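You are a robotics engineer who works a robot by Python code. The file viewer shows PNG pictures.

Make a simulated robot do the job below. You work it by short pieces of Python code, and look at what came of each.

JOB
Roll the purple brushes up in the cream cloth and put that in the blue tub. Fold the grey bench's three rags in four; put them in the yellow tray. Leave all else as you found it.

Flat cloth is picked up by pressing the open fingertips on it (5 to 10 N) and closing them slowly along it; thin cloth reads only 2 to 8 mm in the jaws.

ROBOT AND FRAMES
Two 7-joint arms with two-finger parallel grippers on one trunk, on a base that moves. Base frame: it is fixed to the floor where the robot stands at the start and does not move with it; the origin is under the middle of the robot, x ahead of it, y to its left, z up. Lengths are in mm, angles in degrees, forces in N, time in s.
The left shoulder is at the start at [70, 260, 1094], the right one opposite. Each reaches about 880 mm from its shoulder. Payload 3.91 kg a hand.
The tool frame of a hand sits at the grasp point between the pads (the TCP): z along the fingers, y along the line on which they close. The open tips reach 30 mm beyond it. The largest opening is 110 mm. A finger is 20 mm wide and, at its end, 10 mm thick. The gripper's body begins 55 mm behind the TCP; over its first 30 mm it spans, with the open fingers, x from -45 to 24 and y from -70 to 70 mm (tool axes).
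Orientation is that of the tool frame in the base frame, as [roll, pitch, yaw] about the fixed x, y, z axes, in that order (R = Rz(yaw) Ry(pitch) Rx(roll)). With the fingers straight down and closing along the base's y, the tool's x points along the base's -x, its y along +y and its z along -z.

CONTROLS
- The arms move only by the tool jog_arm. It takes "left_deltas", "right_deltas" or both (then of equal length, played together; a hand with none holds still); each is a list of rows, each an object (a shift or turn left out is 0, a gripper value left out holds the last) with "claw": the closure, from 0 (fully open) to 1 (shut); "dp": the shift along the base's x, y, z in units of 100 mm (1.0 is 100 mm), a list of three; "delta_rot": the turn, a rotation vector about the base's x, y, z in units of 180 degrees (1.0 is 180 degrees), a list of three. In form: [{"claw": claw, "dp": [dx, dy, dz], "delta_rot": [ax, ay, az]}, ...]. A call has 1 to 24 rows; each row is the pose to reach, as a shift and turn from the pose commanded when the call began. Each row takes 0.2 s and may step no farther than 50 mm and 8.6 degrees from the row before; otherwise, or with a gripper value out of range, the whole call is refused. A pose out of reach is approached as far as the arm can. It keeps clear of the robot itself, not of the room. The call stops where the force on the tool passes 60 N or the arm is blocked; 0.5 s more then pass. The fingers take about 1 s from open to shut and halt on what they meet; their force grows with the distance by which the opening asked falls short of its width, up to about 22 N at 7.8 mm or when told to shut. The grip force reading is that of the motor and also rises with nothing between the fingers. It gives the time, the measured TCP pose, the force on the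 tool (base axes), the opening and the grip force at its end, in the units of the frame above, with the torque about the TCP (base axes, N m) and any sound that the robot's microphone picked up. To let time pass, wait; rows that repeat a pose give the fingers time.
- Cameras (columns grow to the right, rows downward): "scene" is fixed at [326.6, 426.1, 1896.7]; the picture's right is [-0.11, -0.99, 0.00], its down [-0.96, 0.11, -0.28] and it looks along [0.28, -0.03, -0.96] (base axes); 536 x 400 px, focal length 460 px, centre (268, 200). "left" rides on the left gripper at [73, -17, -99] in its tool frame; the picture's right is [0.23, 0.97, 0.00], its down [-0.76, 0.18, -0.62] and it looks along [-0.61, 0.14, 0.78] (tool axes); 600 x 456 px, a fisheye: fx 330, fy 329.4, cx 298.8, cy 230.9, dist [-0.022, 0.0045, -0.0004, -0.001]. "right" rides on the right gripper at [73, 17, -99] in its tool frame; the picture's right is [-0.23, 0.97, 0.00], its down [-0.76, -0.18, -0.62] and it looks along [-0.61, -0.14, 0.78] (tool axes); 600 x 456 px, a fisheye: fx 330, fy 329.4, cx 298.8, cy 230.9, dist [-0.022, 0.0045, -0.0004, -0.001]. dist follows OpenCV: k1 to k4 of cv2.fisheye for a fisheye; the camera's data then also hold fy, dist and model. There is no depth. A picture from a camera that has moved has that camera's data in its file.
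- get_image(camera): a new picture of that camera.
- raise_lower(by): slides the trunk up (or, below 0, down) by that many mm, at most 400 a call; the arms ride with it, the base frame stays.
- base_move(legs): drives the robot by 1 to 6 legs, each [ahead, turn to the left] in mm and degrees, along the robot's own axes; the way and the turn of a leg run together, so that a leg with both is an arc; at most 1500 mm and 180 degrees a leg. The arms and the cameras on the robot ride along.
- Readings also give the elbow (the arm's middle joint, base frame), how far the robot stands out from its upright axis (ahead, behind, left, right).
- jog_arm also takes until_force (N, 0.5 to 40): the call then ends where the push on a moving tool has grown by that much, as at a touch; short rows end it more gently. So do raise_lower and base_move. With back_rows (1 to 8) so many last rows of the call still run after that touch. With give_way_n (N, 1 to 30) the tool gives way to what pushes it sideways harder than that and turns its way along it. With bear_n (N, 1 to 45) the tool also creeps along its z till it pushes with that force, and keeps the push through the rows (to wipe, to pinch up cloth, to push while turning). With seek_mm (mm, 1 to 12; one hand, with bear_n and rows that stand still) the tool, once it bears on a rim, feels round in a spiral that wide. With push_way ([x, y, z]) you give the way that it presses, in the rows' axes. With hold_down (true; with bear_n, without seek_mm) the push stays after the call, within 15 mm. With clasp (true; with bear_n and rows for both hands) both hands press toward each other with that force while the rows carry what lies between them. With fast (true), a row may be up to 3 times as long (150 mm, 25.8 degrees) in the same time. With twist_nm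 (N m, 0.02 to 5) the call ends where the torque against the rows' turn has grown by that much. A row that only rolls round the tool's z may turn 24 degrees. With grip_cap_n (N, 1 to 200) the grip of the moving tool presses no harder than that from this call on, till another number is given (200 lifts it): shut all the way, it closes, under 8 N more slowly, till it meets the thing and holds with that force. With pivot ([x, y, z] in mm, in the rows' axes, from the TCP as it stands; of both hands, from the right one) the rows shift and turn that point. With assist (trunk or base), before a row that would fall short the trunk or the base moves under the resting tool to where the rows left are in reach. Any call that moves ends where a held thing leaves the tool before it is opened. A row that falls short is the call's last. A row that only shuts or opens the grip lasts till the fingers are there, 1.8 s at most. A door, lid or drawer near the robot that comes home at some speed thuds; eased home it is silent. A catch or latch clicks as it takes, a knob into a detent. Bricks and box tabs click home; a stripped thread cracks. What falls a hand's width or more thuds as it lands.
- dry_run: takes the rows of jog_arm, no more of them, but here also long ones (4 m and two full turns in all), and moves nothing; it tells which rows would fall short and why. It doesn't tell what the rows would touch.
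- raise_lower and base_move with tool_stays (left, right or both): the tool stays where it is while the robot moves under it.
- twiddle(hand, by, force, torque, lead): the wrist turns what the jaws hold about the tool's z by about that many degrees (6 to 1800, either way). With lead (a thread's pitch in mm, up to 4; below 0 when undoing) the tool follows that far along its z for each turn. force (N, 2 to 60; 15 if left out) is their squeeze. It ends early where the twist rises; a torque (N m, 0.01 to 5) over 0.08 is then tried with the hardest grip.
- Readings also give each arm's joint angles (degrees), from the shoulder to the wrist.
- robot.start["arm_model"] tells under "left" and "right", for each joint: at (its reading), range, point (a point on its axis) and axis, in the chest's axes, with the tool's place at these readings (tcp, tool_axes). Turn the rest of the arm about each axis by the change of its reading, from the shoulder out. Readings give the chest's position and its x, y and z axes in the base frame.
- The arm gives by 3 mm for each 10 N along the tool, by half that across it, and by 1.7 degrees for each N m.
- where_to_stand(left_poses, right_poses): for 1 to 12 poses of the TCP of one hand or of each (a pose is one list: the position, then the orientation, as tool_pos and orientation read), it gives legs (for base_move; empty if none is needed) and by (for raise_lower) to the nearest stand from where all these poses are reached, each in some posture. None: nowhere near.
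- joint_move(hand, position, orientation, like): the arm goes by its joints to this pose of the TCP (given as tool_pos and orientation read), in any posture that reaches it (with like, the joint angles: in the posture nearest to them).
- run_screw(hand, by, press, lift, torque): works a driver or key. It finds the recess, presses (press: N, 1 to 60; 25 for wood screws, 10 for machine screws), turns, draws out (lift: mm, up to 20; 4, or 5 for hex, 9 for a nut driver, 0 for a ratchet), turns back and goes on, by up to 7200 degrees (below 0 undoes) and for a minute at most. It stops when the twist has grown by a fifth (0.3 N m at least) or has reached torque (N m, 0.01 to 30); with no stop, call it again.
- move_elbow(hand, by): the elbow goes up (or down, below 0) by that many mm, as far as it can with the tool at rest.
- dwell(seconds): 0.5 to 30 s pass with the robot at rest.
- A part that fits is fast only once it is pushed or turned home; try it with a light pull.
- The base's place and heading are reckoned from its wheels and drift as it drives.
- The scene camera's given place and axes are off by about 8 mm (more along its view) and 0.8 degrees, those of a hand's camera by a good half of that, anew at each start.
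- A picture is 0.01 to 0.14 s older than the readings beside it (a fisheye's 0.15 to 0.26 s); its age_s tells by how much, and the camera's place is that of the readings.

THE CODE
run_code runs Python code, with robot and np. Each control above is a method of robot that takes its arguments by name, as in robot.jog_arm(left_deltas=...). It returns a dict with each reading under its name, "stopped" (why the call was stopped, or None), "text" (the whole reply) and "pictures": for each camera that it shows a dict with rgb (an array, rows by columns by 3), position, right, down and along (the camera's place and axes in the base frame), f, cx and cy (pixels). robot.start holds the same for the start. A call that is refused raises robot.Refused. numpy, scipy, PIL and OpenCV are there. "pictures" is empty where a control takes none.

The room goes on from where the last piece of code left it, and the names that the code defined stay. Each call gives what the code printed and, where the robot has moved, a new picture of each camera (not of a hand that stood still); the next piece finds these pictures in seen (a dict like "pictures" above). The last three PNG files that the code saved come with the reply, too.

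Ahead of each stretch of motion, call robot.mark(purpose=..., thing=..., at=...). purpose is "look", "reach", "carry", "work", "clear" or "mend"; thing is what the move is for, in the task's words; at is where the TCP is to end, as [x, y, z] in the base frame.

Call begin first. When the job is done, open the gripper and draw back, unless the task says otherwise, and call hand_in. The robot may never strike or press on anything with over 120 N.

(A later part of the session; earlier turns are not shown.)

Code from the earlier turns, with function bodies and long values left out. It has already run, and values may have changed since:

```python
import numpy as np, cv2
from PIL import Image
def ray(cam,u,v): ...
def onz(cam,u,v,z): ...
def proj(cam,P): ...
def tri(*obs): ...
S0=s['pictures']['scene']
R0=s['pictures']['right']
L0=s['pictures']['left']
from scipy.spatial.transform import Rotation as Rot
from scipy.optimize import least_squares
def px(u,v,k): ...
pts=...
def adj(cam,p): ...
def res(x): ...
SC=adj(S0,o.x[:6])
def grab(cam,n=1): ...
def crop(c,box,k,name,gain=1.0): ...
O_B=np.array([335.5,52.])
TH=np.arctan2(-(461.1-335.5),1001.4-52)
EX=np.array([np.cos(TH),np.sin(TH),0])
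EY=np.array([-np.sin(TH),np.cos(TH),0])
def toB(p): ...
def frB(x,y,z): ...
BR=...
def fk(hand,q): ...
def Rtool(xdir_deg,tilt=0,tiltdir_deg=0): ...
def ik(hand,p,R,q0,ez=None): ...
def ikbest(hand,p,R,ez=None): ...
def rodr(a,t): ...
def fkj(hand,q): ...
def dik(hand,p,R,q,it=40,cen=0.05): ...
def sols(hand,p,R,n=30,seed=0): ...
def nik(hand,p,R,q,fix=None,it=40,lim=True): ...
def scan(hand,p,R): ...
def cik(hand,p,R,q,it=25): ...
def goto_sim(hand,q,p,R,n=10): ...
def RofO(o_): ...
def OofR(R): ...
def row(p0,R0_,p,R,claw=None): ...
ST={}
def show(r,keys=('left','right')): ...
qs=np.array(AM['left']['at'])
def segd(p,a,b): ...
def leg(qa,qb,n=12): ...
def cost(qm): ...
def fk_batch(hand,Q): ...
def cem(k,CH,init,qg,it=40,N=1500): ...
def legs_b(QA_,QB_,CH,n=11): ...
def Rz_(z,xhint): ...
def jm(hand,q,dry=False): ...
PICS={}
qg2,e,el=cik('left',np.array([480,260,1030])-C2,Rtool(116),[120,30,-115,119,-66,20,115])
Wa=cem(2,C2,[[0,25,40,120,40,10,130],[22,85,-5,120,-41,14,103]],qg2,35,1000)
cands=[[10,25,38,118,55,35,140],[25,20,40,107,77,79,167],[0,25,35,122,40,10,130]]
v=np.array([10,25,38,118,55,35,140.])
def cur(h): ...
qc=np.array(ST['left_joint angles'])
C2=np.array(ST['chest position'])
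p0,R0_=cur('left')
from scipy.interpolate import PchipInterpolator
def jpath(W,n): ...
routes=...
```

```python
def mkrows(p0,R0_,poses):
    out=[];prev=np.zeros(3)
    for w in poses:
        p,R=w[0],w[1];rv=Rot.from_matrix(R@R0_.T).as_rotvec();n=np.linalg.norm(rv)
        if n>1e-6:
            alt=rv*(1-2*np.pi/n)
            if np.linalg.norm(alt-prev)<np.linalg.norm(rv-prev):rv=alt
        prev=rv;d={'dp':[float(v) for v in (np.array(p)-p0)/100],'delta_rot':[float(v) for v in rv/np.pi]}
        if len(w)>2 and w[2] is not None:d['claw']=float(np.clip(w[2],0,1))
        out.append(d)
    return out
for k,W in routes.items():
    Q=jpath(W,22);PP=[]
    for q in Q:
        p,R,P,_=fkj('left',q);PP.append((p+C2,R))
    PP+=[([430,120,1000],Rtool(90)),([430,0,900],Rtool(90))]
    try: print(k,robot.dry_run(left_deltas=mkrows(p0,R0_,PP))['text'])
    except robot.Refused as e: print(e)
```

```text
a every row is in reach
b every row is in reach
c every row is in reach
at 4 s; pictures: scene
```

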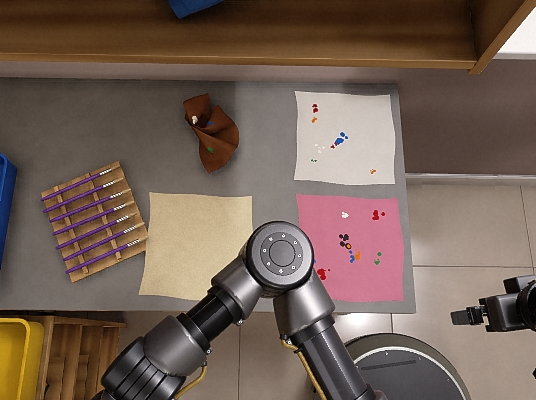

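```python
from scipy.spatial.transform import Slerp
def camat(h,p,R):
    sg=1 if h=='left' else -1;c=dict(L0)
    c['position']=np.array(p)+R@[73,-17*sg,-99];c['right']=R@[0.2266*sg,0.974,0];c['down']=R@[-0.762,0.177*sg,-0.6226];c['along']=R@[-0.606,0.142*sg,0.7826];return c
def resample(tracks,vmax=46,wmax=8.2,n=None):
    """tracks: {hand:[(p,R,claw),...]} equally long, first entry = start. Returns equally timed rows."""
    hs=list(tracks);m=len(tracks[hs[0]]);seg=np.zeros(m-1)
    for h in hs:
        T=tracks[h]
        for i in range(m-1):
            seg[i]=max(seg[i],np.linalg.norm(np.array(T[i+1][0])-T[i][0])/vmax,np.degrees(np.linalg.norm(Rot.from_matrix(T[i+1][1]@T[i][1].T).as_rotvec()))/wmax,1e-3)
    t=np.r_[0,np.cumsum(seg)];N=max(int(np.ceil(t[-1])),n or 1);ts=np.minimum(np.linspace(0,t[-1],N+1)[1:],t[-1]);out={}
    for h in hs:
        T=tracks[h];P=np.array([w[0] for w in T],float);Rs=Slerp(t,Rot.from_matrix([w[1] for w in T]))(ts).as_matrix()
        Pi=np.stack([np.interp(ts,t,P[:,k]) for k in range(3)],1)
        if all(len(w)>2 and w[2] is not None for w in T): C=np.interp(ts,t,[w[2] for w in T])
        else: C=[None]*N
        out[h]=list(zip(Pi,Rs,C))
    return out
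def play(rows,quiet=False,**kw):
    hs=list(rows);N=len(rows[hs[0]]);k=int(np.ceil(N/24));r=None
    for idx in np.array_split(np.arange(N),k):
        a={h+'_deltas':mkrows(*cur(h),[rows[h][i] for i in idx]) for h in hs}
        r=robot.jog_arm(**a,**kw);ST.update({k_:v for k_,v in r.items() if k_!='pictures'})
        if r['stopped'] or 'short' in r['text']:break
    if not quiet or r['stopped'] or 'short' in r['text']: show(r,hs)
    return r
def dry(rows):
    hs=list(rows);N=len(rows[hs[0]]);idx=np.unique(np.linspace(0,N-1,min(N,24)).round().astype(int))
    return robot.dry_run(**{h+'_deltas':mkrows(*cur(h),[rows[h][i] for i in idx]) for h in hs})['text']
Q=jpath(routes['b'],80);TL=[cur('left')]
for q in Q:
    p,R,P,_=fkj('left',q);TL.append((p+C2,R))
pr,Rr=cur('right')
TR=[(pr+(np.array([410,-120,1060])-pr)*min(1,f*1.3),Rtool(180-270*f)) for f in np.linspace(0,1,81)]
RW=resample({'left':TL,'right':TR});print(len(RW['left']),dry(RW))
for i,w in enumerate(RW['left']):
    c=camat('left',w[0],w[1]);print(i,w[0],w[1][:,2],proj(c,frB(385,0,1200)),proj(c,frB(385,500,1200)))
```

```text
41 every row is in reach
0 [  63.   666.5 1206.9] [-1.   0.2 -0.1] [704.8  -6. ] [263.  451.7]
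1 [  66.3  671.5 1226.5] [-1.   0.3  0. ] [1205.  -362.5] [296.8 324. ]
2 [  73.4  675.2 1247.5] [-0.9  0.3  0.1] [1862.4 -946.8] [294.8 202.2]
3 [  84.6  677.1 1269.3] [-0.9  0.3  0.3] [ 2636.8 -1904.4] [263.8 122.7]
4 [ 100.3  676.9 1291.1] [-0.9  0.3  0.4] [ 3229.1 -3539.7] [233.6 110.2]
5 [ 120.5  674.2 1312. ] [-0.8  0.3  0.5] [ 1402.1 -6338.1] [240.9 158.7]
6 [ 144.7  668.9 1331.3] [-0.7  0.3  0.6] [-6222.5 -1761.6] [304.1 235.6]
7 [ 172.8  660.6 1348.2] [-0.6  0.3  0.7] [-4442.5  1540.8] [413.3 304.5]
8 [ 204.2  649.1 1361.9] [-0.5  0.3  0.8] [-2601.4  1657. ] [540.2 344. ]
9 [ 238.1  634.  1371.7] [-0.4  0.3  0.9] [-1352.3  1271.6] [656.  351.7]
10 [ 273.9  615.1 1377. ] [-0.3  0.2  0.9] [-520.5  839. ] [741.6 336.9]
11 [ 310.4  592.2 1377.4] [-0.1  0.2  1. ] [ 16.5 468.6] [789.3 312.8]
12 [ 344.1  566.3 1375.6] [-0.   0.1  1. ] [337.  194.4] [801.5 288.6]
13 [ 373.1  539.3 1373.1] [0.1 0.  1. ] [502.6   8.7] [792.4 268.3]
14 [ 399.5  511.8 1367.7] [ 0.2 -0.1  1. ] [ 572.1 -108.8] [771.4 254.8]
15 [ 423.6  484.1 1357.6] [ 0.3 -0.2  0.9] [ 584.7 -173.6] [742.5 248.4]
16 [ 445.9  456.7 1342.9] [ 0.3 -0.3  0.9] [ 564.7 -197.7] [708.4 249.5]
17 [ 465.7  430.2 1322.6] [ 0.4 -0.4  0.8] [ 527.7 -193. ] [670.4 257.6]
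18 [ 482.9  404.9 1297.1] [ 0.5 -0.5  0.7] [ 483.5 -168.6] [629.9 272.5]
19 [ 496.9  380.9 1266.2] [ 0.5 -0.6  0.6] [ 437.7 -131. ] [587.6 293.9]
20 [ 507.4  357.7 1230.1] [ 0.6 -0.6  0.5] [393.6 -84.2] [543.8 322.4]
21 [ 513.5  334.6 1192.6] [ 0.6 -0.7  0.4] [355.1 -32.5] [504.9 356.9]
22 [ 516.5  315.1 1166.5] [ 0.6 -0.8  0.3] [327.1  14. ] [488.7 388.2]
23 [ 518.3  302.  1153. ] [ 0.5 -0.8  0.2] [309.9  49.8] [492.7 410. ]
24 [ 520.3  294.9 1147.8] [ 0.5 -0.8  0.1] [299.2  76.1] [508.3 421.4]
25 [ 522.2  291.8 1146.2] [ 0.5 -0.9  0. ] [291.1  96.7] [526.6 425.4]
26 [ 523.8  290.4 1143.3] [ 0.5 -0.9 -0. ] [283.4 116.1] [539.9 427.9]
27 [ 524.3  287.9 1134.2] [ 0.5 -0.9 -0.1] [274.9 139.7] [542.3 437.9]
28 [ 523.7  281.7 1119.3] [ 0.5 -0.9 -0.2] [266.8 168.7] [537.6 458.6]
29 [ 523.2  270.9 1105.5] [ 0.4 -0.9 -0.3] [263.1 199.4] [537.8 484.2]
30 [ 522.2  256.3 1092.7] [ 0.4 -0.9 -0.3] [263.1 232.9] [544.6 512.4]
31 [ 520.1  239.5 1080.9] [ 0.3 -0.9 -0.4] [266.4 269.8] [559.1 540.1]
32 [ 516.5  223.  1069.6] [ 0.2 -0.8 -0.5] [271.9 310. ] [581.4 562.7]
33 [ 511.4  209.6 1058.2] [ 0.2 -0.8 -0.6] [278.7 352.2] [610.5 574.7]
34 [ 505.2  202.6 1046.9] [ 0.1 -0.7 -0.7] [285.4 394.6] [643.8 571.1]
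35 [ 498.6  203.6 1036.6] [ 0.1 -0.6 -0.8] [290.8 433.6] [675.6 552.8]
36 [ 492.5  208.6 1028.4] [ 0.  -0.5 -0.8] [296.2 469.4] [704.8 524.3]
37 [ 487.5  216.7 1023.1] [ 0.  -0.4 -0.9] [302.  501.8] [731.  487.5]
38 [ 483.8  228.1 1021.3] [-0.  -0.3 -1. ] [308. 530.] [752.  445.7]
39 [ 481.6  243.  1023.8] [-0.  -0.1 -1. ] [313.1 553.5] [764.3 402.4]
40 [ 480.4  260.4 1030.2] [ 0. -0. -1.] [317.5 573.5] [764.8 361.7]
at 4 s; pictures: scene
```

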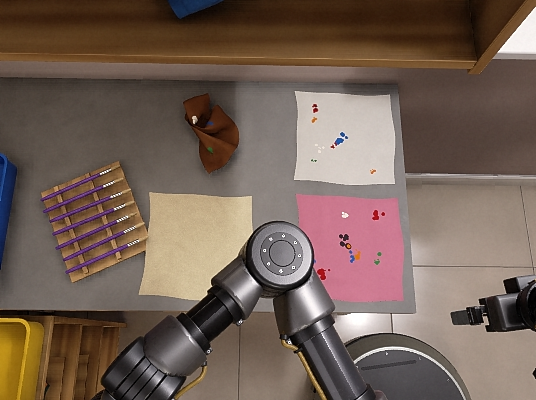

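```python
robot.mark(purpose='reach',thing='purple brushes',at=[480,260,1030])
r=play({h:RW[h][:24] for h in RW});PICS['La']=r['pictures']['left'];PICS['Ra']=r['pictures']['right'];PICS['Sa']=r['pictures']['scene']
if not r['stopped'] and 'short' not in r['text'] and ST['left_joint angles'][2]<35:
    r=play({h:RW[h][24:] for h in RW})
def big(c,name,k=2,gain=1.0): crop(c,(0,0,c['rgb'].shape[1],c['rgb'].shape[0]),k,name,gain)
big(PICS['La'],'a.png');big(PICS['Sa'],'b.png')
```

```text
t 9.3 stopped: None
  left [ 518.3  302.  1153.3] [ -66.9   59.8 -125.8] F [0.  0.1 0.3] open 109.9 gf 0.1 elb [200.0, 504.0, 935.0] q [ 21  39  18 118 -56  16  97]
  right [ 380.8  -70.2 1090.9] [-180.    -0.1   34.6] F [0.  0.1 0.1] open 109.9 gf 0.0 elb [382.0, -311.0, 1405.0] q [125  12 -97 125 -70  28 -10]
  ["left joints allow a turn about the tool's z of: [270.0, -70.0]", "right joints allow a turn about the tool's z of: [180.0, -160.0]"]
Traceback (most recent call last):
  File "code24", line 3, in <module>
    r=play({h:RW[h][:24] for h in RW});PICS['La']=r['pictures']['left'];PICS['Ra']=r['pictures']['right'];PICS['Sa']=r['pictures']['scene']
                                                  ~~~~~~~~~~~~~^^^^^^^^
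KeyError: 'left'
at 9 s; pictures: scene, right, left
```

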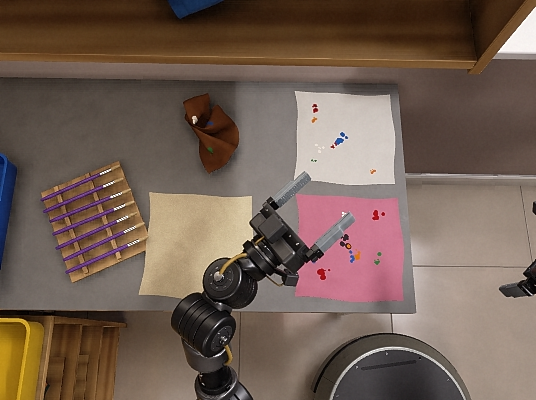

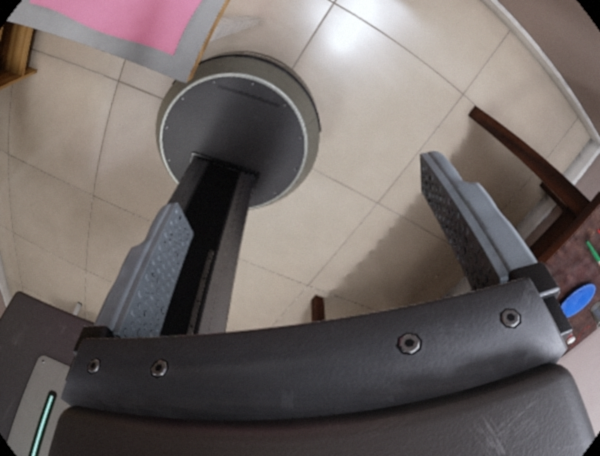

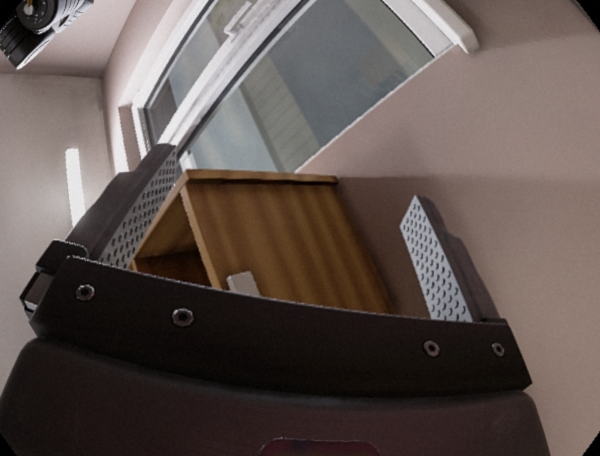

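```python
PICS['La']=seen['left'];PICS['Ra']=seen['right'];PICS['Sa']=seen['scene']
p,e=tri((PICS['La'],186,171),(SC,*px(1425,220,3)));print(p,toB(p),e)
rows={h:RW[h][24:] for h in RW};print(dry(rows))
r=play(rows)
def big(c,name,k=2,gain=1.0): crop(c,(0,0,c['rgb'].shape[1],c['rgb'].shape[0]),k,name,gain)
print(r['stands out'])
```

```text
[ 613.5  104.7 1378.8] [ 268.7   88.7 1378.8] [2.3, 2.3]
every row is in reach
t 13.5 stopped: None
  left [ 481.1  260.8 1030.3] [179.8   0.2 116. ] F [-0.1 -0.1 -0.3] open 109.9 gf 0.1 elb [365.0, 469.0, 1310.0] q [ 113   38 -103  115  -84   16  102]
  right [ 409.7 -119.3 1059.8] [179.9  -0.1 -90. ] F [ 0.  -0.1  0.3] open 109.9 gf 0.1 elb [385.0, -354.0, 1384.0] q [ 122   19 -104  125  -70   23  107]
  ["left joints allow a turn about the tool's z of: [270.0, -70.0]", "right joints allow a turn about the tool's z of: [60.0, -280.0]"]
[550.0, 280.0, 540.0, 420.0]
at 13 s; pictures: scene, right, left
```

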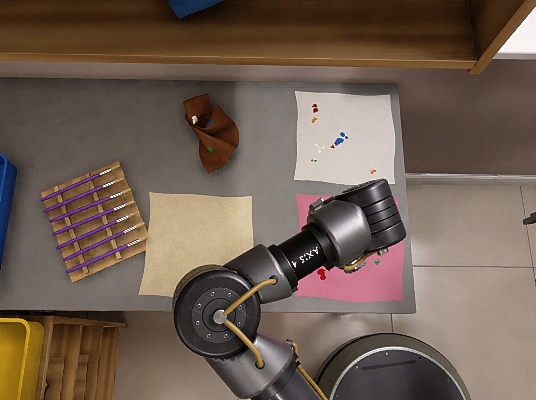

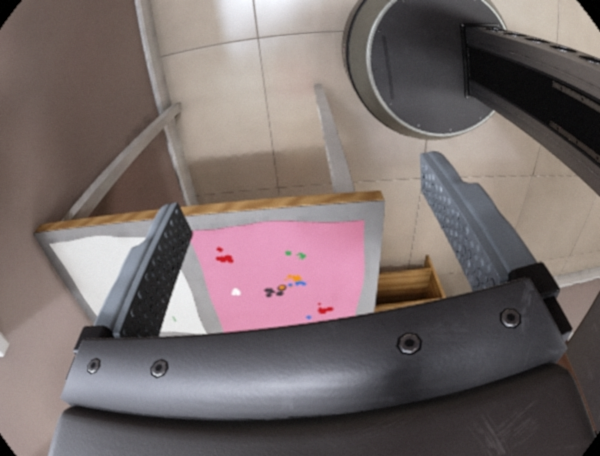

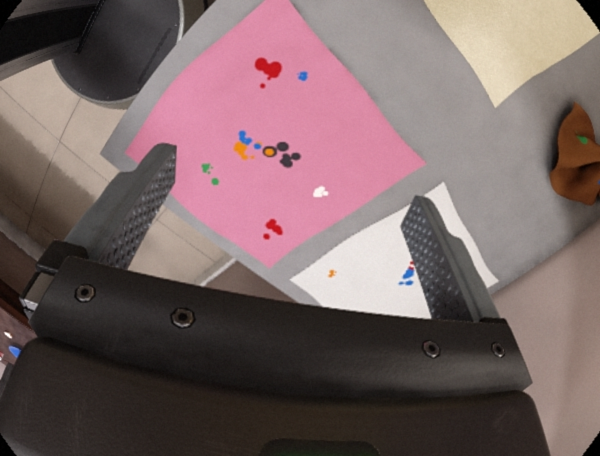

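```python
PICS['Lb']=seen['left'];PICS['Rb']=seen['right'];PICS['Sb']=seen['scene']
x,y,hd=ST['robot x, y, heading'];st=toB([x,y]);h0=hd-np.degrees(TH);Ra=130;tg=np.array([-320,515.]);h=np.radians(100)
for i in range(10):
    a=tg-Ra*np.array([np.sin(h),1-np.cos(h)]);d=a-st;h=np.arctan2(d[1],d[0])
legs=[[0,float(np.degrees(h)-h0)],[float(np.linalg.norm(d)),0],[float(Ra*h),float(-np.degrees(h))]];print(legs,frB(*tg,0))
robot.mark(purpose='reach',thing='purple brushes',at=[float(v) for v in frB(160,775,1030)])
r=robot.base_move(legs=legs);show(r);print(r['robot x, y, heading'],r['chest position'],r['chest axes'])
```

```text
[[0, 97.14277915368554], [464.0561069385054, 0], [237.7358052760454, -104.77890985739516]] [ 85.8 604.5   0. ]
t 24.9 stopped: None
  left [ 621.6  774.1 1030. ] [179.9   0.2 105.8] F [ 0.2  0.1 -0.3] open 109.9 gf 0.1 elb [545.0, 1000.0, 1310.0] q [ 113   38 -103  115  -84   16  102]
  right [ 485.7  412.3 1059.7] [ 179.9    0.  -100.1] F [0.1 0.2 0.2] open 109.9 gf 0.0 elb [419.0, 186.0, 1384.0] q [ 122   19 -104  125  -70   23  106]
  ['cut short: leg 3']
[103.8, 605.3, -10.3] [103.2, 602.7, 1194.2] [[0.9842, -0.1769, -0.0005], [0.1769, 0.9842, -0.0004], [0.0006, 0.0003, 1.0]]
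at 25 s; pictures: scene, right, left
```

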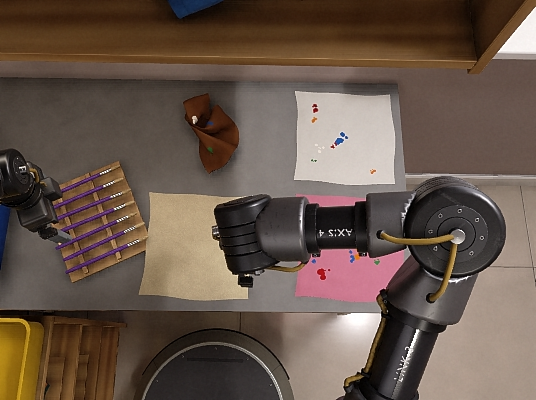

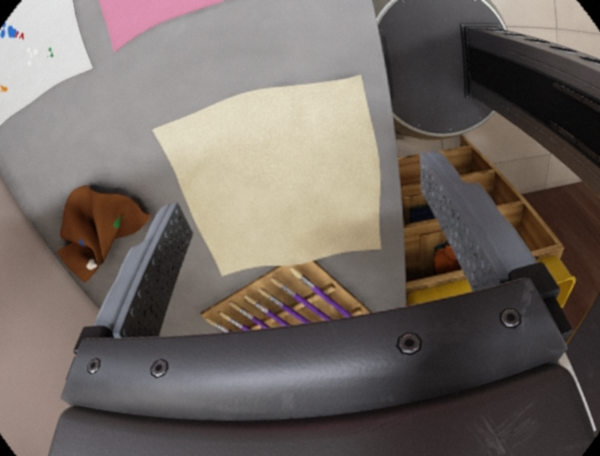

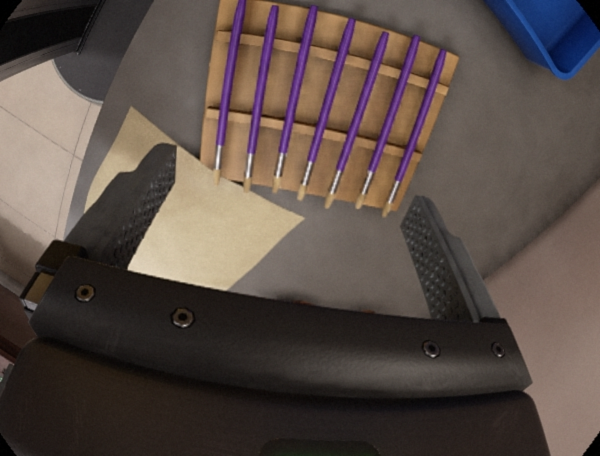

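```python
print(r['text'][:300]);print([l for l in r['text'].split('\n') if 'cut' in l], r['stands out'])
PICS['Lc']=grab('left',3);PICS['Rc']=grab('right',3);PICS['Sc']=grab('scene',3)
big(PICS['Lc'],'a.png',2.5,1.3);big(PICS['Rc'],'b.png',2.5);big(PICS['Lb'],'c.png',2.5)
```

```text
time: 24.9
left_tool_pos: [621.6, 774.1, 1030.0]
left_orientation: [179.9, 0.2, 105.8]
left_wrist_force: [0.2, 0.1, -0.3]
left_wrist_torque: [-0.01, 0.01, 0.0]
left_opening: 109.9
left_finger_force: 0.1
left_joint angles: [112.6, 38.1, -102.8, 114.8, -83.7, 16.4, 101.7]
left_elbow: [545.0, 1000.0, 1
['cut short: leg 3'] [550.0, 280.0, 540.0, 420.0]
at 25 s; pictures: a.png, b.png, c.png
```

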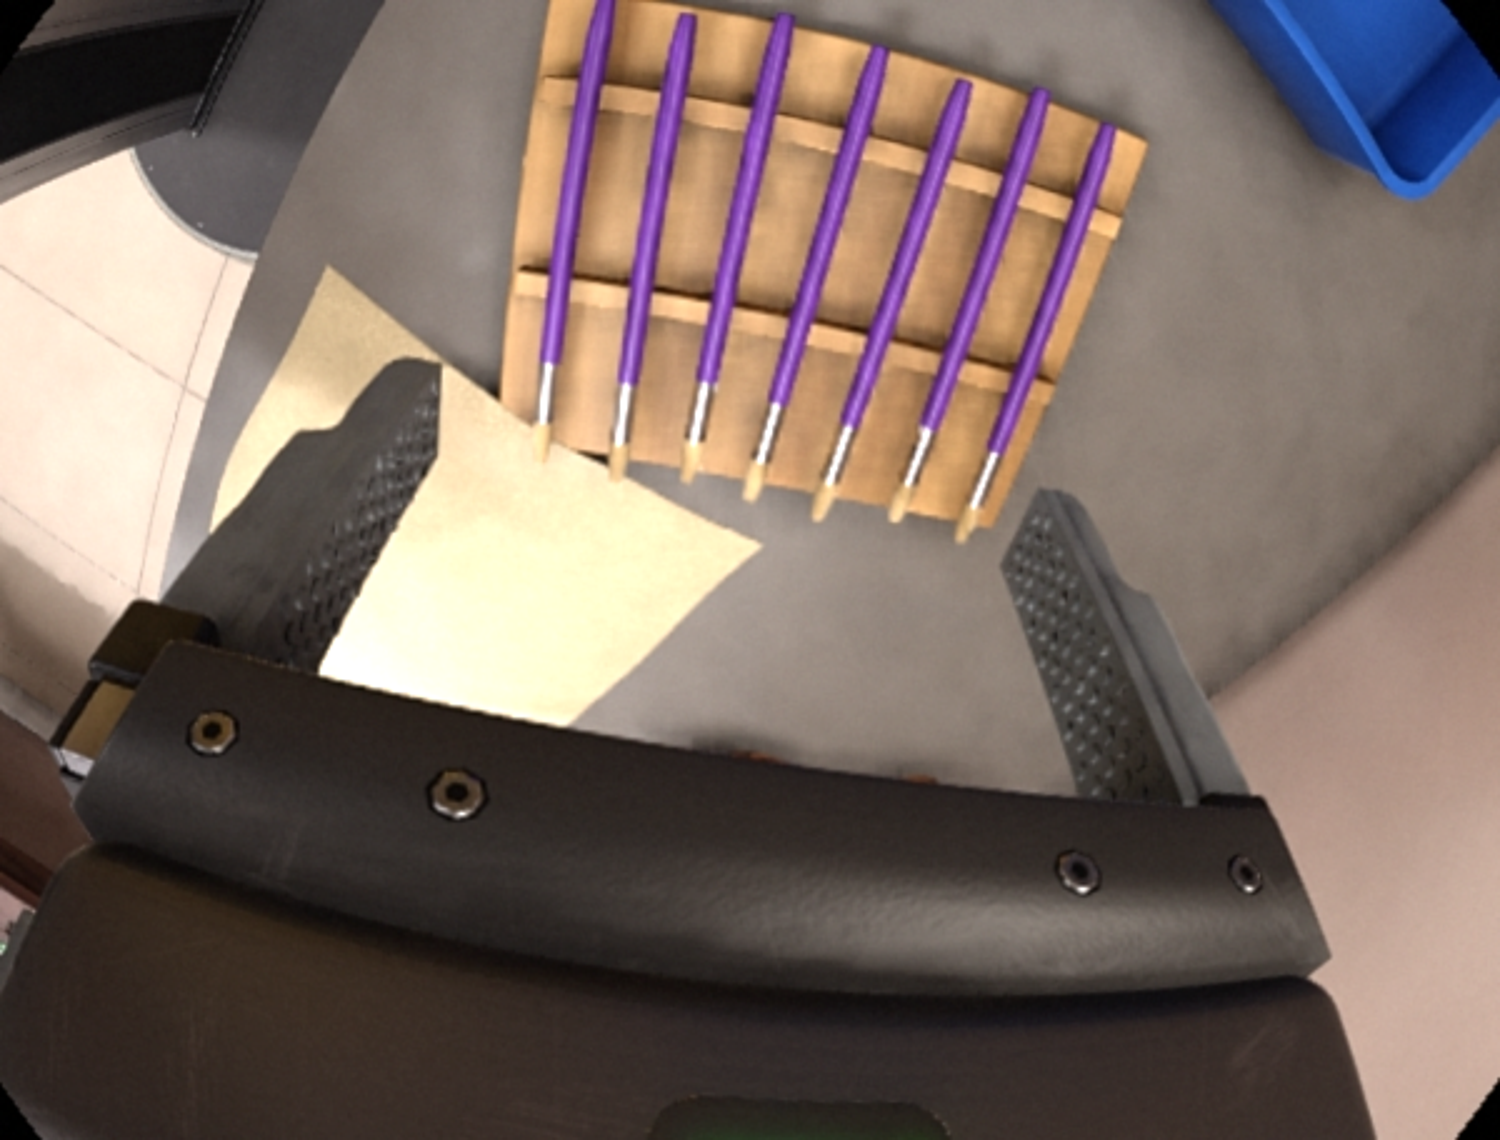

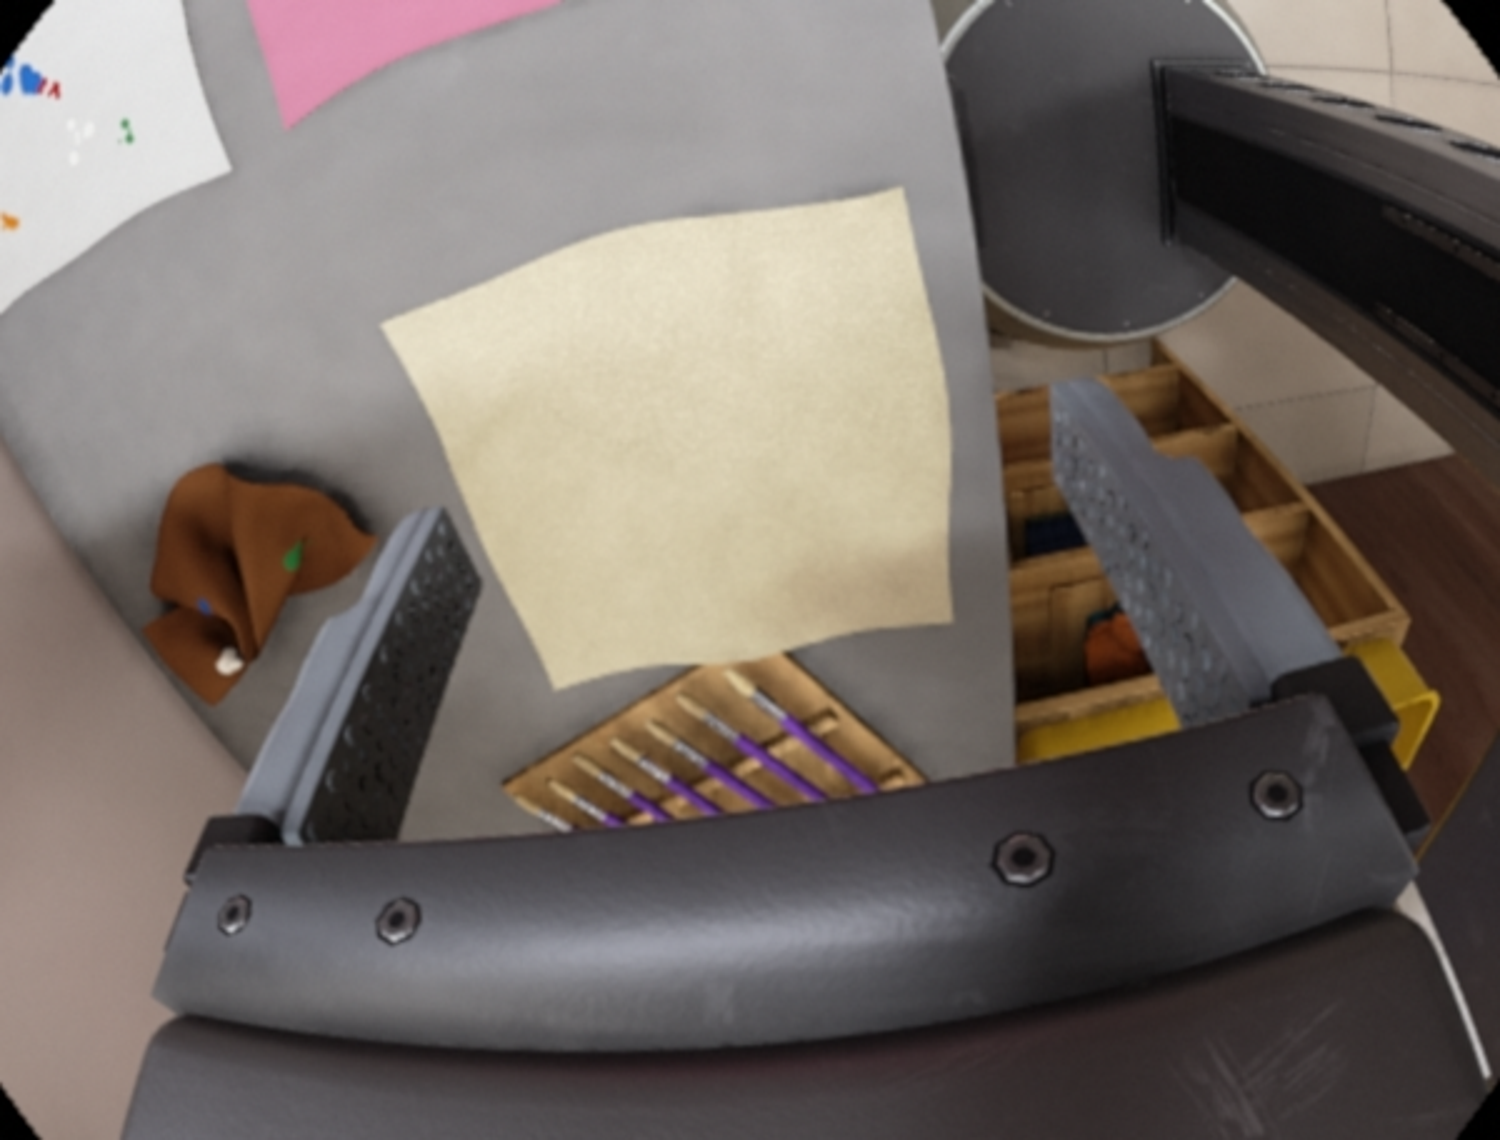

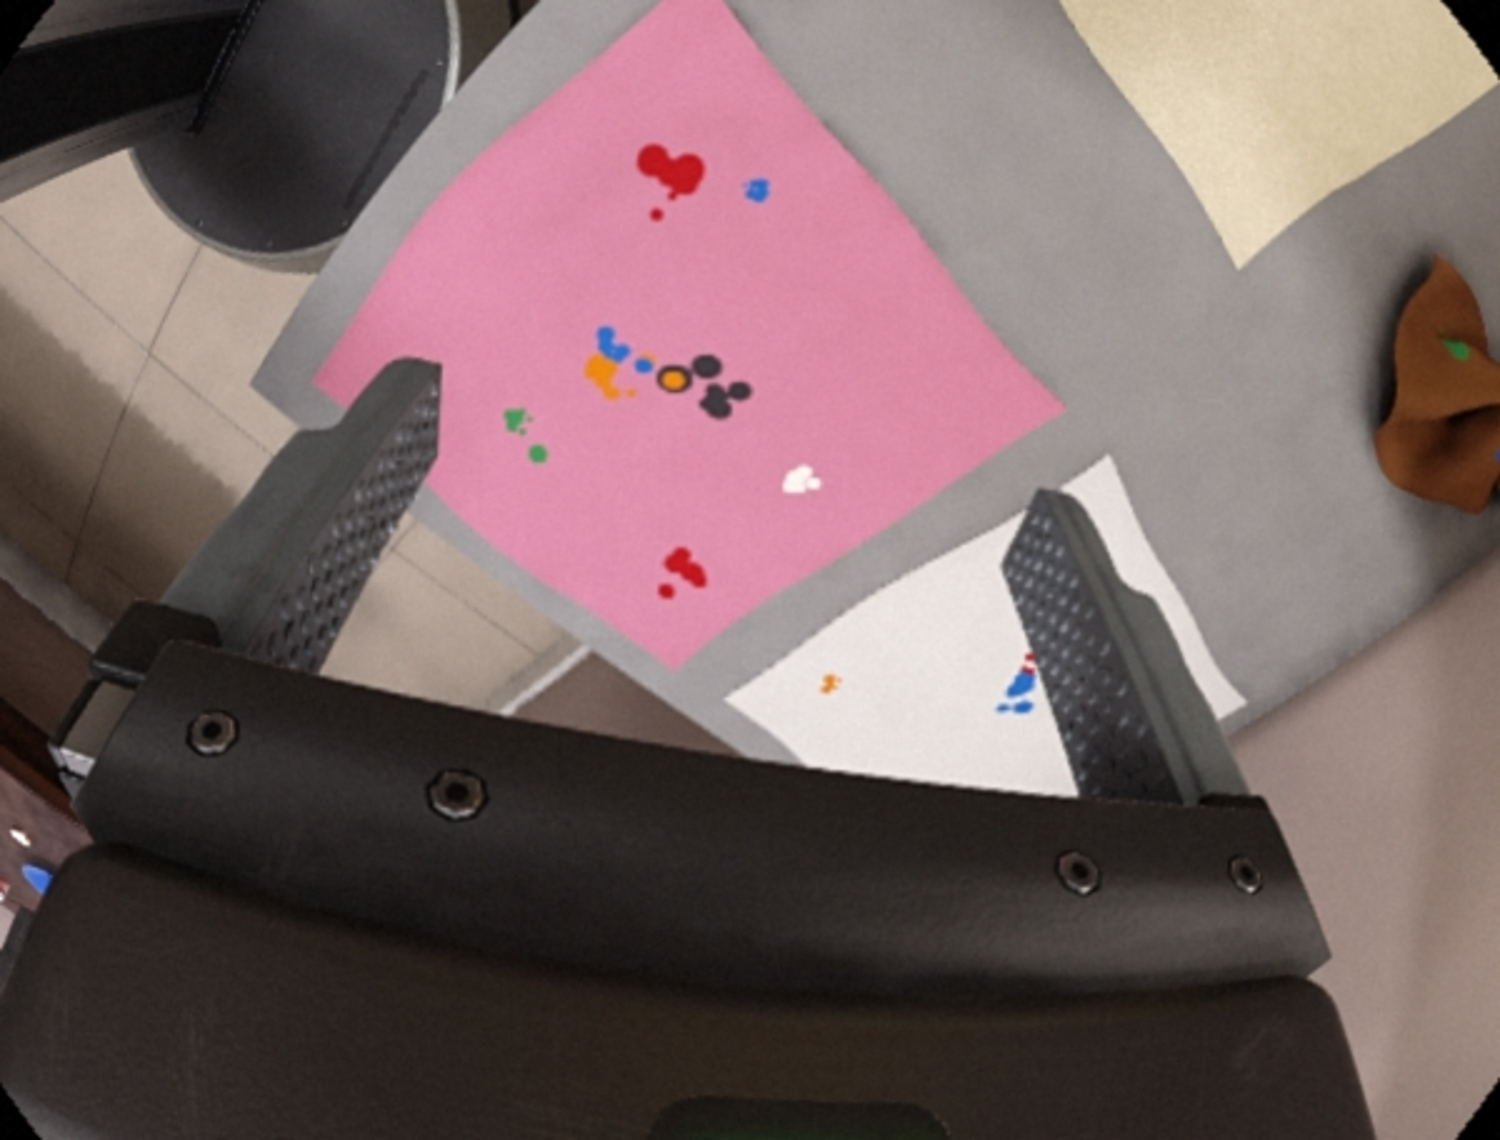

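```python
OBS=[] # (picname, point, u, v)
VIEW={'S':(S0,'scene',0),'R0':(R0,'right',0),'L0':(L0,'left',0),'Lb':(PICS['Lb'],'left',0),'Rc':(PICS['Rc'],'right',1),'Lc':(PICS['Lc'],'left',1)}
for n,v in pts.items():
    for pn,ob,k in zip(['S','R0','L0'],v,[3,2.5,2.5]):
        if ob: OBS.append((pn,n,*px(*ob,k)))
def add(pn,k,**kw):
    for n,ob in kw.items(): OBS.append((pn,n,*px(*ob,k)))
add('S',3,cFR=(756,589),cFL=(449,577),pFL=(889,582),wNL=(882,539),wFL=(885,273),wGreen=(942,481),wOra=(942,360),_brGreen=(631,450),_brTip=(628,520),_brWhite=(584,358),_rkFR=(356,484),_rkFL=(123,579))
add('Lb',2.5,blu=(757,190),whi=(800,480),ring=(674,380),g1=(538,454),g2=(516,420),r2=(666,591),pFL=(1067,407),pFR=(676,671),pNR=(312,383),tab=(249,385),wNL=(1109,454),wNR=(725,699),ora=(829,684),wFL=(1247,704),cFR=(1240,270),_brGreen=(1456,349),_brTip=(1437,256))
add('Rc',2.5,pFL=(286,130),wNL=(232,171),cFR=(380,325),cNR=(903,187),cNL=(953,623),cFL=(555,690),_brGreen=(293,556),_brTip=(377,538),_brWhite=(229,661),wGreen=(126,131),wOra=(8,221),_rkFR=(502,789),_f7=(786,720),_f6=(738,739),_f5=(706,764),_f4=(670,785))
add('Lc',2.5,cNL=(328,265),cFL=(763,546),_rkFR=(991,528),_rkFL=(1147,142),_f7=(549,363),_f6=(627,384),_f5=(707,382),_f4=(779,404),_f3=(851,427),_f2=(929,429),_f1=(996,453),_e6=(686,15),_e5=(784,15),_e4=(880,47),_e3=(964,81),_e2=(1040,90),_e1=(1107,127))
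for i,b in enumerate(BR):
    for nm,(u,v) in (('_e%d'%(i+1),b[0]),('_f%d'%(i+1),b[1])):
        if nm!='_e7': OBS.append(('S',nm,30+(u+.5)/8-.5,150+(v+.5)/8-.5))
STANDS={1:np.array([103.,603.,0])}
def drift(c,d,k):
    c=dict(c);Rm=Rot.from_euler('z',d[2],degrees=True).as_matrix();c['position']=Rm@(c['position']-STANDS[k])+STANDS[k]+[d[0],d[1],0]
    for a in('right','down','along'):c[a]=Rm@c[a]
    return c
MI={'scene':0,'right':6,'left':12};CAL={}
def bundle(zprior=None,verbose=True):
    names=sorted({o_[1] for o_ in OBS});ns=len(STANDS);b0=19+3*ns;idx={};x0=[0.]*18+[800.]+[0.]*(3*ns)
    for n in names:
        ob=[o_ for o_ in OBS if o_[1]==n][0];P=onz(VIEW[ob[0]][0],ob[2],ob[3],820 if n[0]=='_' else 800);idx[n]=len(x0);x0+=list(P if n[0]=='_' else P[:2])
    def cams(x):
        cs={}
        for pn,(c,m,k) in VIEW.items():
            c=adj(c,x[MI[m]:MI[m]+6])
            if k>0:c=drift(c,x[16+3*k:19+3*k],k)
            cs[pn]=c
        return cs
    def pt(x,n): i=idx[n];return x[i:i+3] if n[0]=='_' else np.array([x[i],x[i+1],x[18]])
    def f(x):
        cs=cams(x);r=list(x[0:3]/[6,6,10])+list(x[3:6]/0.7)+list(x[6:9]/3)+list(x[9:12]/0.35)+list(x[12:15]/3)+list(x[15:18]/0.35)+list(x[19:b0]/40)
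        r.append((x[18]-zprior)/0.7 if zprior else 0)
        for pn,n,u,v in OBS: r+=list((proj(cs[pn],pt(x,n))-[u,v])/0.7)
        return np.array(r)
    o_=least_squares(f,np.array(x0),loss='soft_l1',f_scale=2);x=o_.x;sd=np.sqrt(np.diag(np.linalg.pinv(o_.jac.T@o_.jac)))
    rr=o_.fun[-2*len(OBS):].reshape(-1,2)*0.7
    if verbose:
        print('rms',np.sqrt((rr**2).mean()).round(2),[(OBS[i][:2],rr[i].round(1)) for i in np.argsort(-np.abs(rr).max(1))[:4]]);print(np.array2string(x[:b0],precision=2));print(np.array2string(sd[:b0],precision=2))
    CAL.update(x=x,pts={n:pt(x,n) for n in names})
def use_stand(k):
    "express scene camera and bench frame in the told frame of stand k"
    global SC,O_B,EX,EY,TH,W2T
    x=CAL['x'];d=x[16+3*k:19+3*k];Rm=Rot.from_euler('z',-d[2],degrees=True).as_matrix()
    W2T=lambda p:Rm@(np.array(p)-STANDS[k]-[d[0],d[1],0])+STANDS[k]
    c=adj(S0,x[:6]);c['position']=W2T(c['position'])
    for a in('right','down','along'):c[a]=Rm@c[a]
    SC=c;a=onz(SC,*px(1248,938,3),x[18]);b=onz(SC,*px(0,930,3),x[18]);O_B=a[:2];TH=np.arctan2(-(b[0]-a[0]),b[1]-a[1])
    EX=np.array([np.cos(TH),np.sin(TH),0]);EY=np.array([-np.sin(TH),np.cos(TH),0])
def fix(c,m):
    if m=='scene': d=dict(SC);d['rgb']=c['rgb'];return d
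    return adj(c,CAL['x'][MI[m]:MI[m]+6])
bundle();use_stand(1);print(O_B,np.degrees(TH),'robot in bench frame',toB(ST['chest position']))
for n,p in CAL['pts'].items():
    if n[0] in '_c':print(n,toB(W2T(p)))
p,R=cur('left');c=fix(PICS['Lc'],'left')
for t in ([10,-55,30],[-10,-55,30],[10,55,30],[-10,55,30]):print(t,(proj(c,p+R@t)+.5)*2.5-.5)
p,R=cur('right');c=fix(PICS['Rc'],'right')
for t in ([10,-55,30],[-10,-55,30],[10,55,30],[-10,55,30]):print(t,(proj(c,p+R@t)+.5)*2.5-.5)
```

```text
rms 0.24 [(('S', 'pFR'), array([-0.5, -0.8])), (('L0', 'pNL'), array([0. , 0.8])), (('S', '_f4'), array([-0.7, -0.1])), (('Rc', '_f7'), array([-0.7,  0.2]))]
[  2.89   0.9    7.48   0.37   1.55   0.82  -0.17  -2.93  -0.66   0.18
   0.33   0.06   2.29   1.69  -1.     0.12  -0.36  -0.16 803.63  -8.72
   1.55   1.04]
[4.84 4.99 3.11 0.26 0.24 0.14 1.52 1.94 1.83 0.18 0.18 0.14 0.95 1.8
 1.88 0.19 0.14 0.09 2.53 1.13 2.04 0.2 ]
[330.   48.5] -8.866842460477818 robot in bench frame [-309.6  512.6 1194.2]
_brGreen [394.4 488.5 814. ]
_brTip [329.  488.8 820.1]
_brWhite [461.3 526.9 848.3]
_e1 [250.5 882.  833.6]
_e2 [223.  873.4 831. ]
_e3 [200.7 855.8 829.5]
_e4 [170.2 845.  830. ]
_e5 [137.4 833.  830.4]
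_e6 [110.8 812.7 828.8]
_f1 [318.4 752.2 832.3]
_f2 [288.5 741.  830.4]
_f3 [262.6 720.5 829.3]
_f4 [232.  710.6 830.7]
_f5 [204.  699.7 827.5]
_f6 [178.1 680.  828.4]
_f7 [146.4 669.4 828.9]
_rkFL [276.9 895.7 809.5]
_rkFR [362.3 716.3 810.1]
cFL [284.3 634.8 803.6]
cFR [277.9 383.7 803.6]
cNL [ 37.  640.6 803.6]
cNR [ 28.8 388.1 803.6]
[10, -55, 30] [451.4 350.1]
[-10, -55, 30] [447. 445.]
[10, 55, 30] [1032.   469.9]
[-10, 55, 30] [993.3 551. ]
[10, -55, 30] [456.1 500.4]
[-10, -55, 30] [495.8 579.8]
[10, 55, 30] [1039.3  381.1]
[-10, 55, 30] [1043.3  475.3]
at 25 s; pictures: none, as the robot has not moved
```

```python
def RB(xd,tilt=0,td=0): return Rtool(xd+np.degrees(TH),tilt,td+np.degrees(TH))
def cl(op): return 1-op/110.
CLAW={'left':0.,'right':0.}
def smooth(W,r=0.35,m=6):
    "round the corners of a waypoint list [(p,R,claw)]"
    if len(W)<3 or r==0:return W
    def lerp(a,b,t): return (np.array(a[0])*(1-t)+np.array(b[0])*t,Rot.from_rotvec(Rot.from_matrix(b[1]@a[1].T).as_rotvec()*t).as_matrix()@a[1],a[2]*(1-t)+b[2]*t)
    out=[W[0]]
    for i in range(1,len(W)-1):
        a=lerp(W[i],W[i-1],r);b=lerp(W[i],W[i+1],r)
        for t in np.linspace(0,1,m): out.append(lerp(lerp(a,W[i],t),lerp(W[i],b,t),t))
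    return out+[W[-1]]
def plan(left=None,right=None,v=46,w=8.2,n=None,r=0.35):
    tr={}
    for h,W in (('left',left),('right',right)):
        if W is None:continue
        T=[(*cur(h),CLAW[h])]
        for wp in W: T.append((np.array(wp[0],float),wp[1] if wp[1] is not None else T[-1][1],cl(wp[2]) if len(wp)>2 and wp[2] is not None else T[-1][2]))
        tr[h]=smooth(T,r)
    return resample(tr,v,w,n)
def run(rows,quiet=False,check=True,**kw):
    if check:
        t=dry(rows)
        if 'every row' not in t: raise RuntimeError(t)
    r=play(rows,quiet,**kw)
    for h in rows:
        if rows[h][-1][2] is not None and not r['stopped']: CLAW[h]=rows[h][-1][2]
    return r
def go(left=None,right=None,v=46,w=8.2,n=None,r=0.35,**kw): return run(plan(left,right,v,w,n,r),**kw)
def mark(purpose,thing,at): robot.mark(purpose=purpose,thing=thing,at=[float(v) for v in at])
def brush_lines():
    out={}
    for i in range(1,8):
        f=toB(W2T(CAL['pts']['_f%d'%i]))
        e=toB(W2T(CAL['pts']['_e%d'%i])) if '_e%d'%i in CAL['pts'] else toB(onz(SC,30+(BR[i-1][0][0]+.5)/8-.5,150+(BR[i-1][0][1]+.5)/8-.5,829))
        u=(e-f);u[2]=0;u/=np.linalg.norm(u);out[i]=(f+u*56,np.degrees(np.arctan2(u[1],u[0])))
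    return out
BL=brush_lines()
for i in BL:print(i,BL[i])
g=(BL[7][0]+BL[6][0])/2;a=(BL[7][1]+BL[6][1])/2
mark('reach','purple brushes',frB(g[0],g[1],856))
r=go(left=[(frB(g[0],g[1],900),RB(a),50)],right=[(frB(110,290,900),RB(-90,25,90),110)],v=30)
```

```text
1 (array([292.5, 801.8, 832.3]), np.float64(117.62288175764446))
2 (array([263.6, 791.2, 830.4]), np.float64(116.35307854653395))
3 (array([239.3, 771.4, 829.3]), np.float64(114.5838094747554))
4 (array([208.6, 761.5, 830.7]), np.float64(114.70230062301023))
5 (array([178.9, 749.8, 827.5]), np.float64(116.56290574709503))
6 (array([152.8, 729.9, 828.4]), np.float64(116.88234831177428))
7 (array([122.3, 719.9, 828.9]), np.float64(115.58801767242642))
t 26.9 stopped: None
  left [577.3 743.7 900. ] [179.9  -0.1 107.2] F [ 0.2  0.1 -0.1] open 50.2 gf 0.1 elb [574.0, 958.0, 1259.0] q [ 104   31 -117  121  -67    0  115]
  right [482.7 318.  900.1] [-179.7   24.8  -98.9] F [-0.3 -0.3  0. ] open 109.9 gf 0.1 elb [339.0, 20.0, 1210.0] q [  96   50 -111  124  -50    2   71]
  ["left joints allow a turn about the tool's z of: [290.0, -60.0]", "right joints allow a turn about the tool's z of: [100.0, -240.0]"]
at 27 s; pictures: scene, right, left
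```

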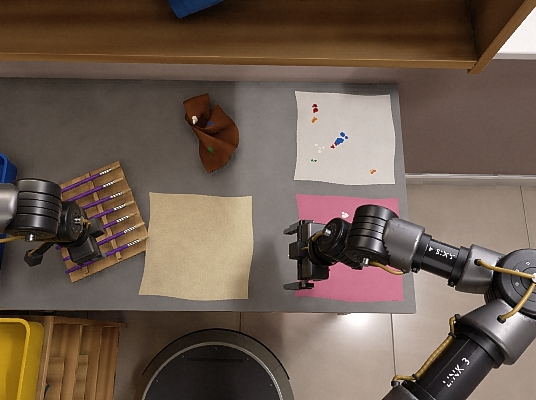

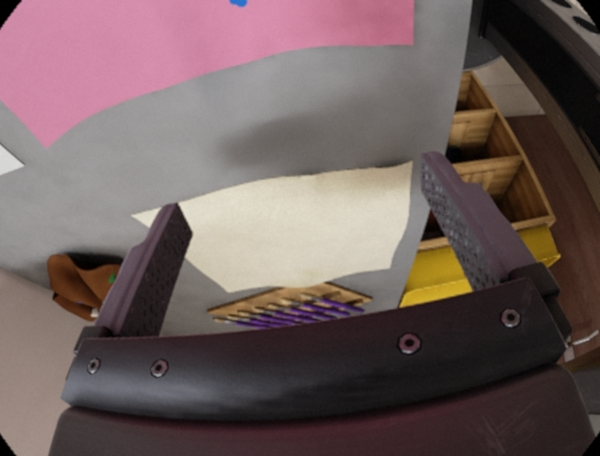

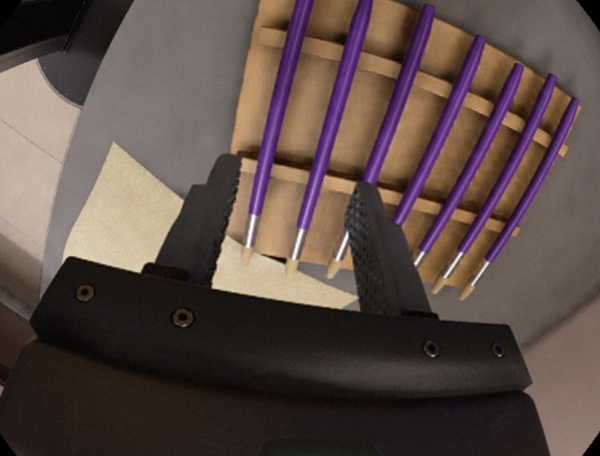

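```python
def projN(c,P):
    P=P-c['position'];x,y,z=P@c['right'],P@c['down'],P@c['along']
    if c.get('model')=='fisheye':
        r_=np.hypot(x,y)+1e-9;t=np.arctan2(r_,z);k=c['dist'];td=t*(1+k[0]*t**2+k[1]*t**4+k[2]*t**6+k[3]*t**8)
        u=c['cx']+c['f']*td*x/r_;v=c['cy']+c['fy']*td*y/r_;u[t>1.4]=-99;return u,v
    return c['cx']+c['f']*x/z,c['cy']+c['f']*y/z
def top(c,xr,yr,z,k=3,gain=1.0,grid=50,marks=()):
    "top view in the bench frame: up is +x', left is +y'"
    X=xr[1]-(np.arange(int((xr[1]-xr[0])*k))+.5)/k;Y=yr[1]-(np.arange(int((yr[1]-yr[0])*k))+.5)/k
    XX,YY=np.meshgrid(X,Y,indexing='ij');P=np.r_[O_B,z]+XX[...,None]*EX+YY[...,None]*EY
    u,v=projN(c,P);im=cv2.remap(c['rgb'],u.astype(np.float32),v.astype(np.float32),cv2.INTER_CUBIC);im=np.clip(im*float(gain),0,255).astype(np.uint8)
    f=lambda x,y:(int(round((yr[1]-y)*k)),int(round((xr[1]-x)*k)))
    if grid:
        ov=im.copy()
        for x in range(int(np.ceil(xr[0]/grid))*grid,int(xr[1])+1,grid): cv2.line(ov,f(x,yr[0]),f(x,yr[1]),(0,255,255),1);cv2.putText(im,str(x),(2,f(x,0)[1]-2),0,0.45,(0,255,0),1);cv2.putText(ov,str(x),(2,f(x,0)[1]-2),0,0.45,(0,255,0),1)
        for y in range(int(np.ceil(yr[0]/grid))*grid,int(yr[1])+1,grid): cv2.line(ov,f(xr[0],y),f(xr[1],y),(0,255,255),1);cv2.putText(im,str(y),(f(0,y)[0]+2,12),0,0.45,(0,255,0),1);cv2.putText(ov,str(y),(f(0,y)[0]+2,12),0,0.45,(0,255,0),1)
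        im=cv2.addWeighted(im,0.7,ov,0.3,0)
    for m in marks:
        if len(m)==2 and np.isscalar(m[0]): cv2.circle(im,f(*m),3,(255,0,0),-1)
        else: cv2.polylines(im,[np.array([f(*q[:2]) for q in m])],True,(255,0,0),1)
    return im
def save(im,name): Image.fromarray(im).save(name)
def feet(g,a,op):
    u=np.array([np.cos(np.radians(a)),np.sin(np.radians(a))]);n=np.array([-u[1],u[0]]);g=np.array(g[:2])
    return [[g+sx*10*u+sg*(op/2+d)*n for sx,d in((1,0),(1,10),(-1,10),(-1,0))] for sg in(1,-1)]
PICS['Ld']=grab('left',2);PICS['Rd']=grab('right',2)
big(PICS['Ld'],'a.png',2.5,1.4)
save(np.hstack([top(fix(PICS[k],'left'),(60,360),(610,910),829.5,2.5,1.4,marks=feet(g,a,50)) for k in('Lc','Ld')]),'b.png')
```

```text
at 27 s; pictures: a.png, b.png
```

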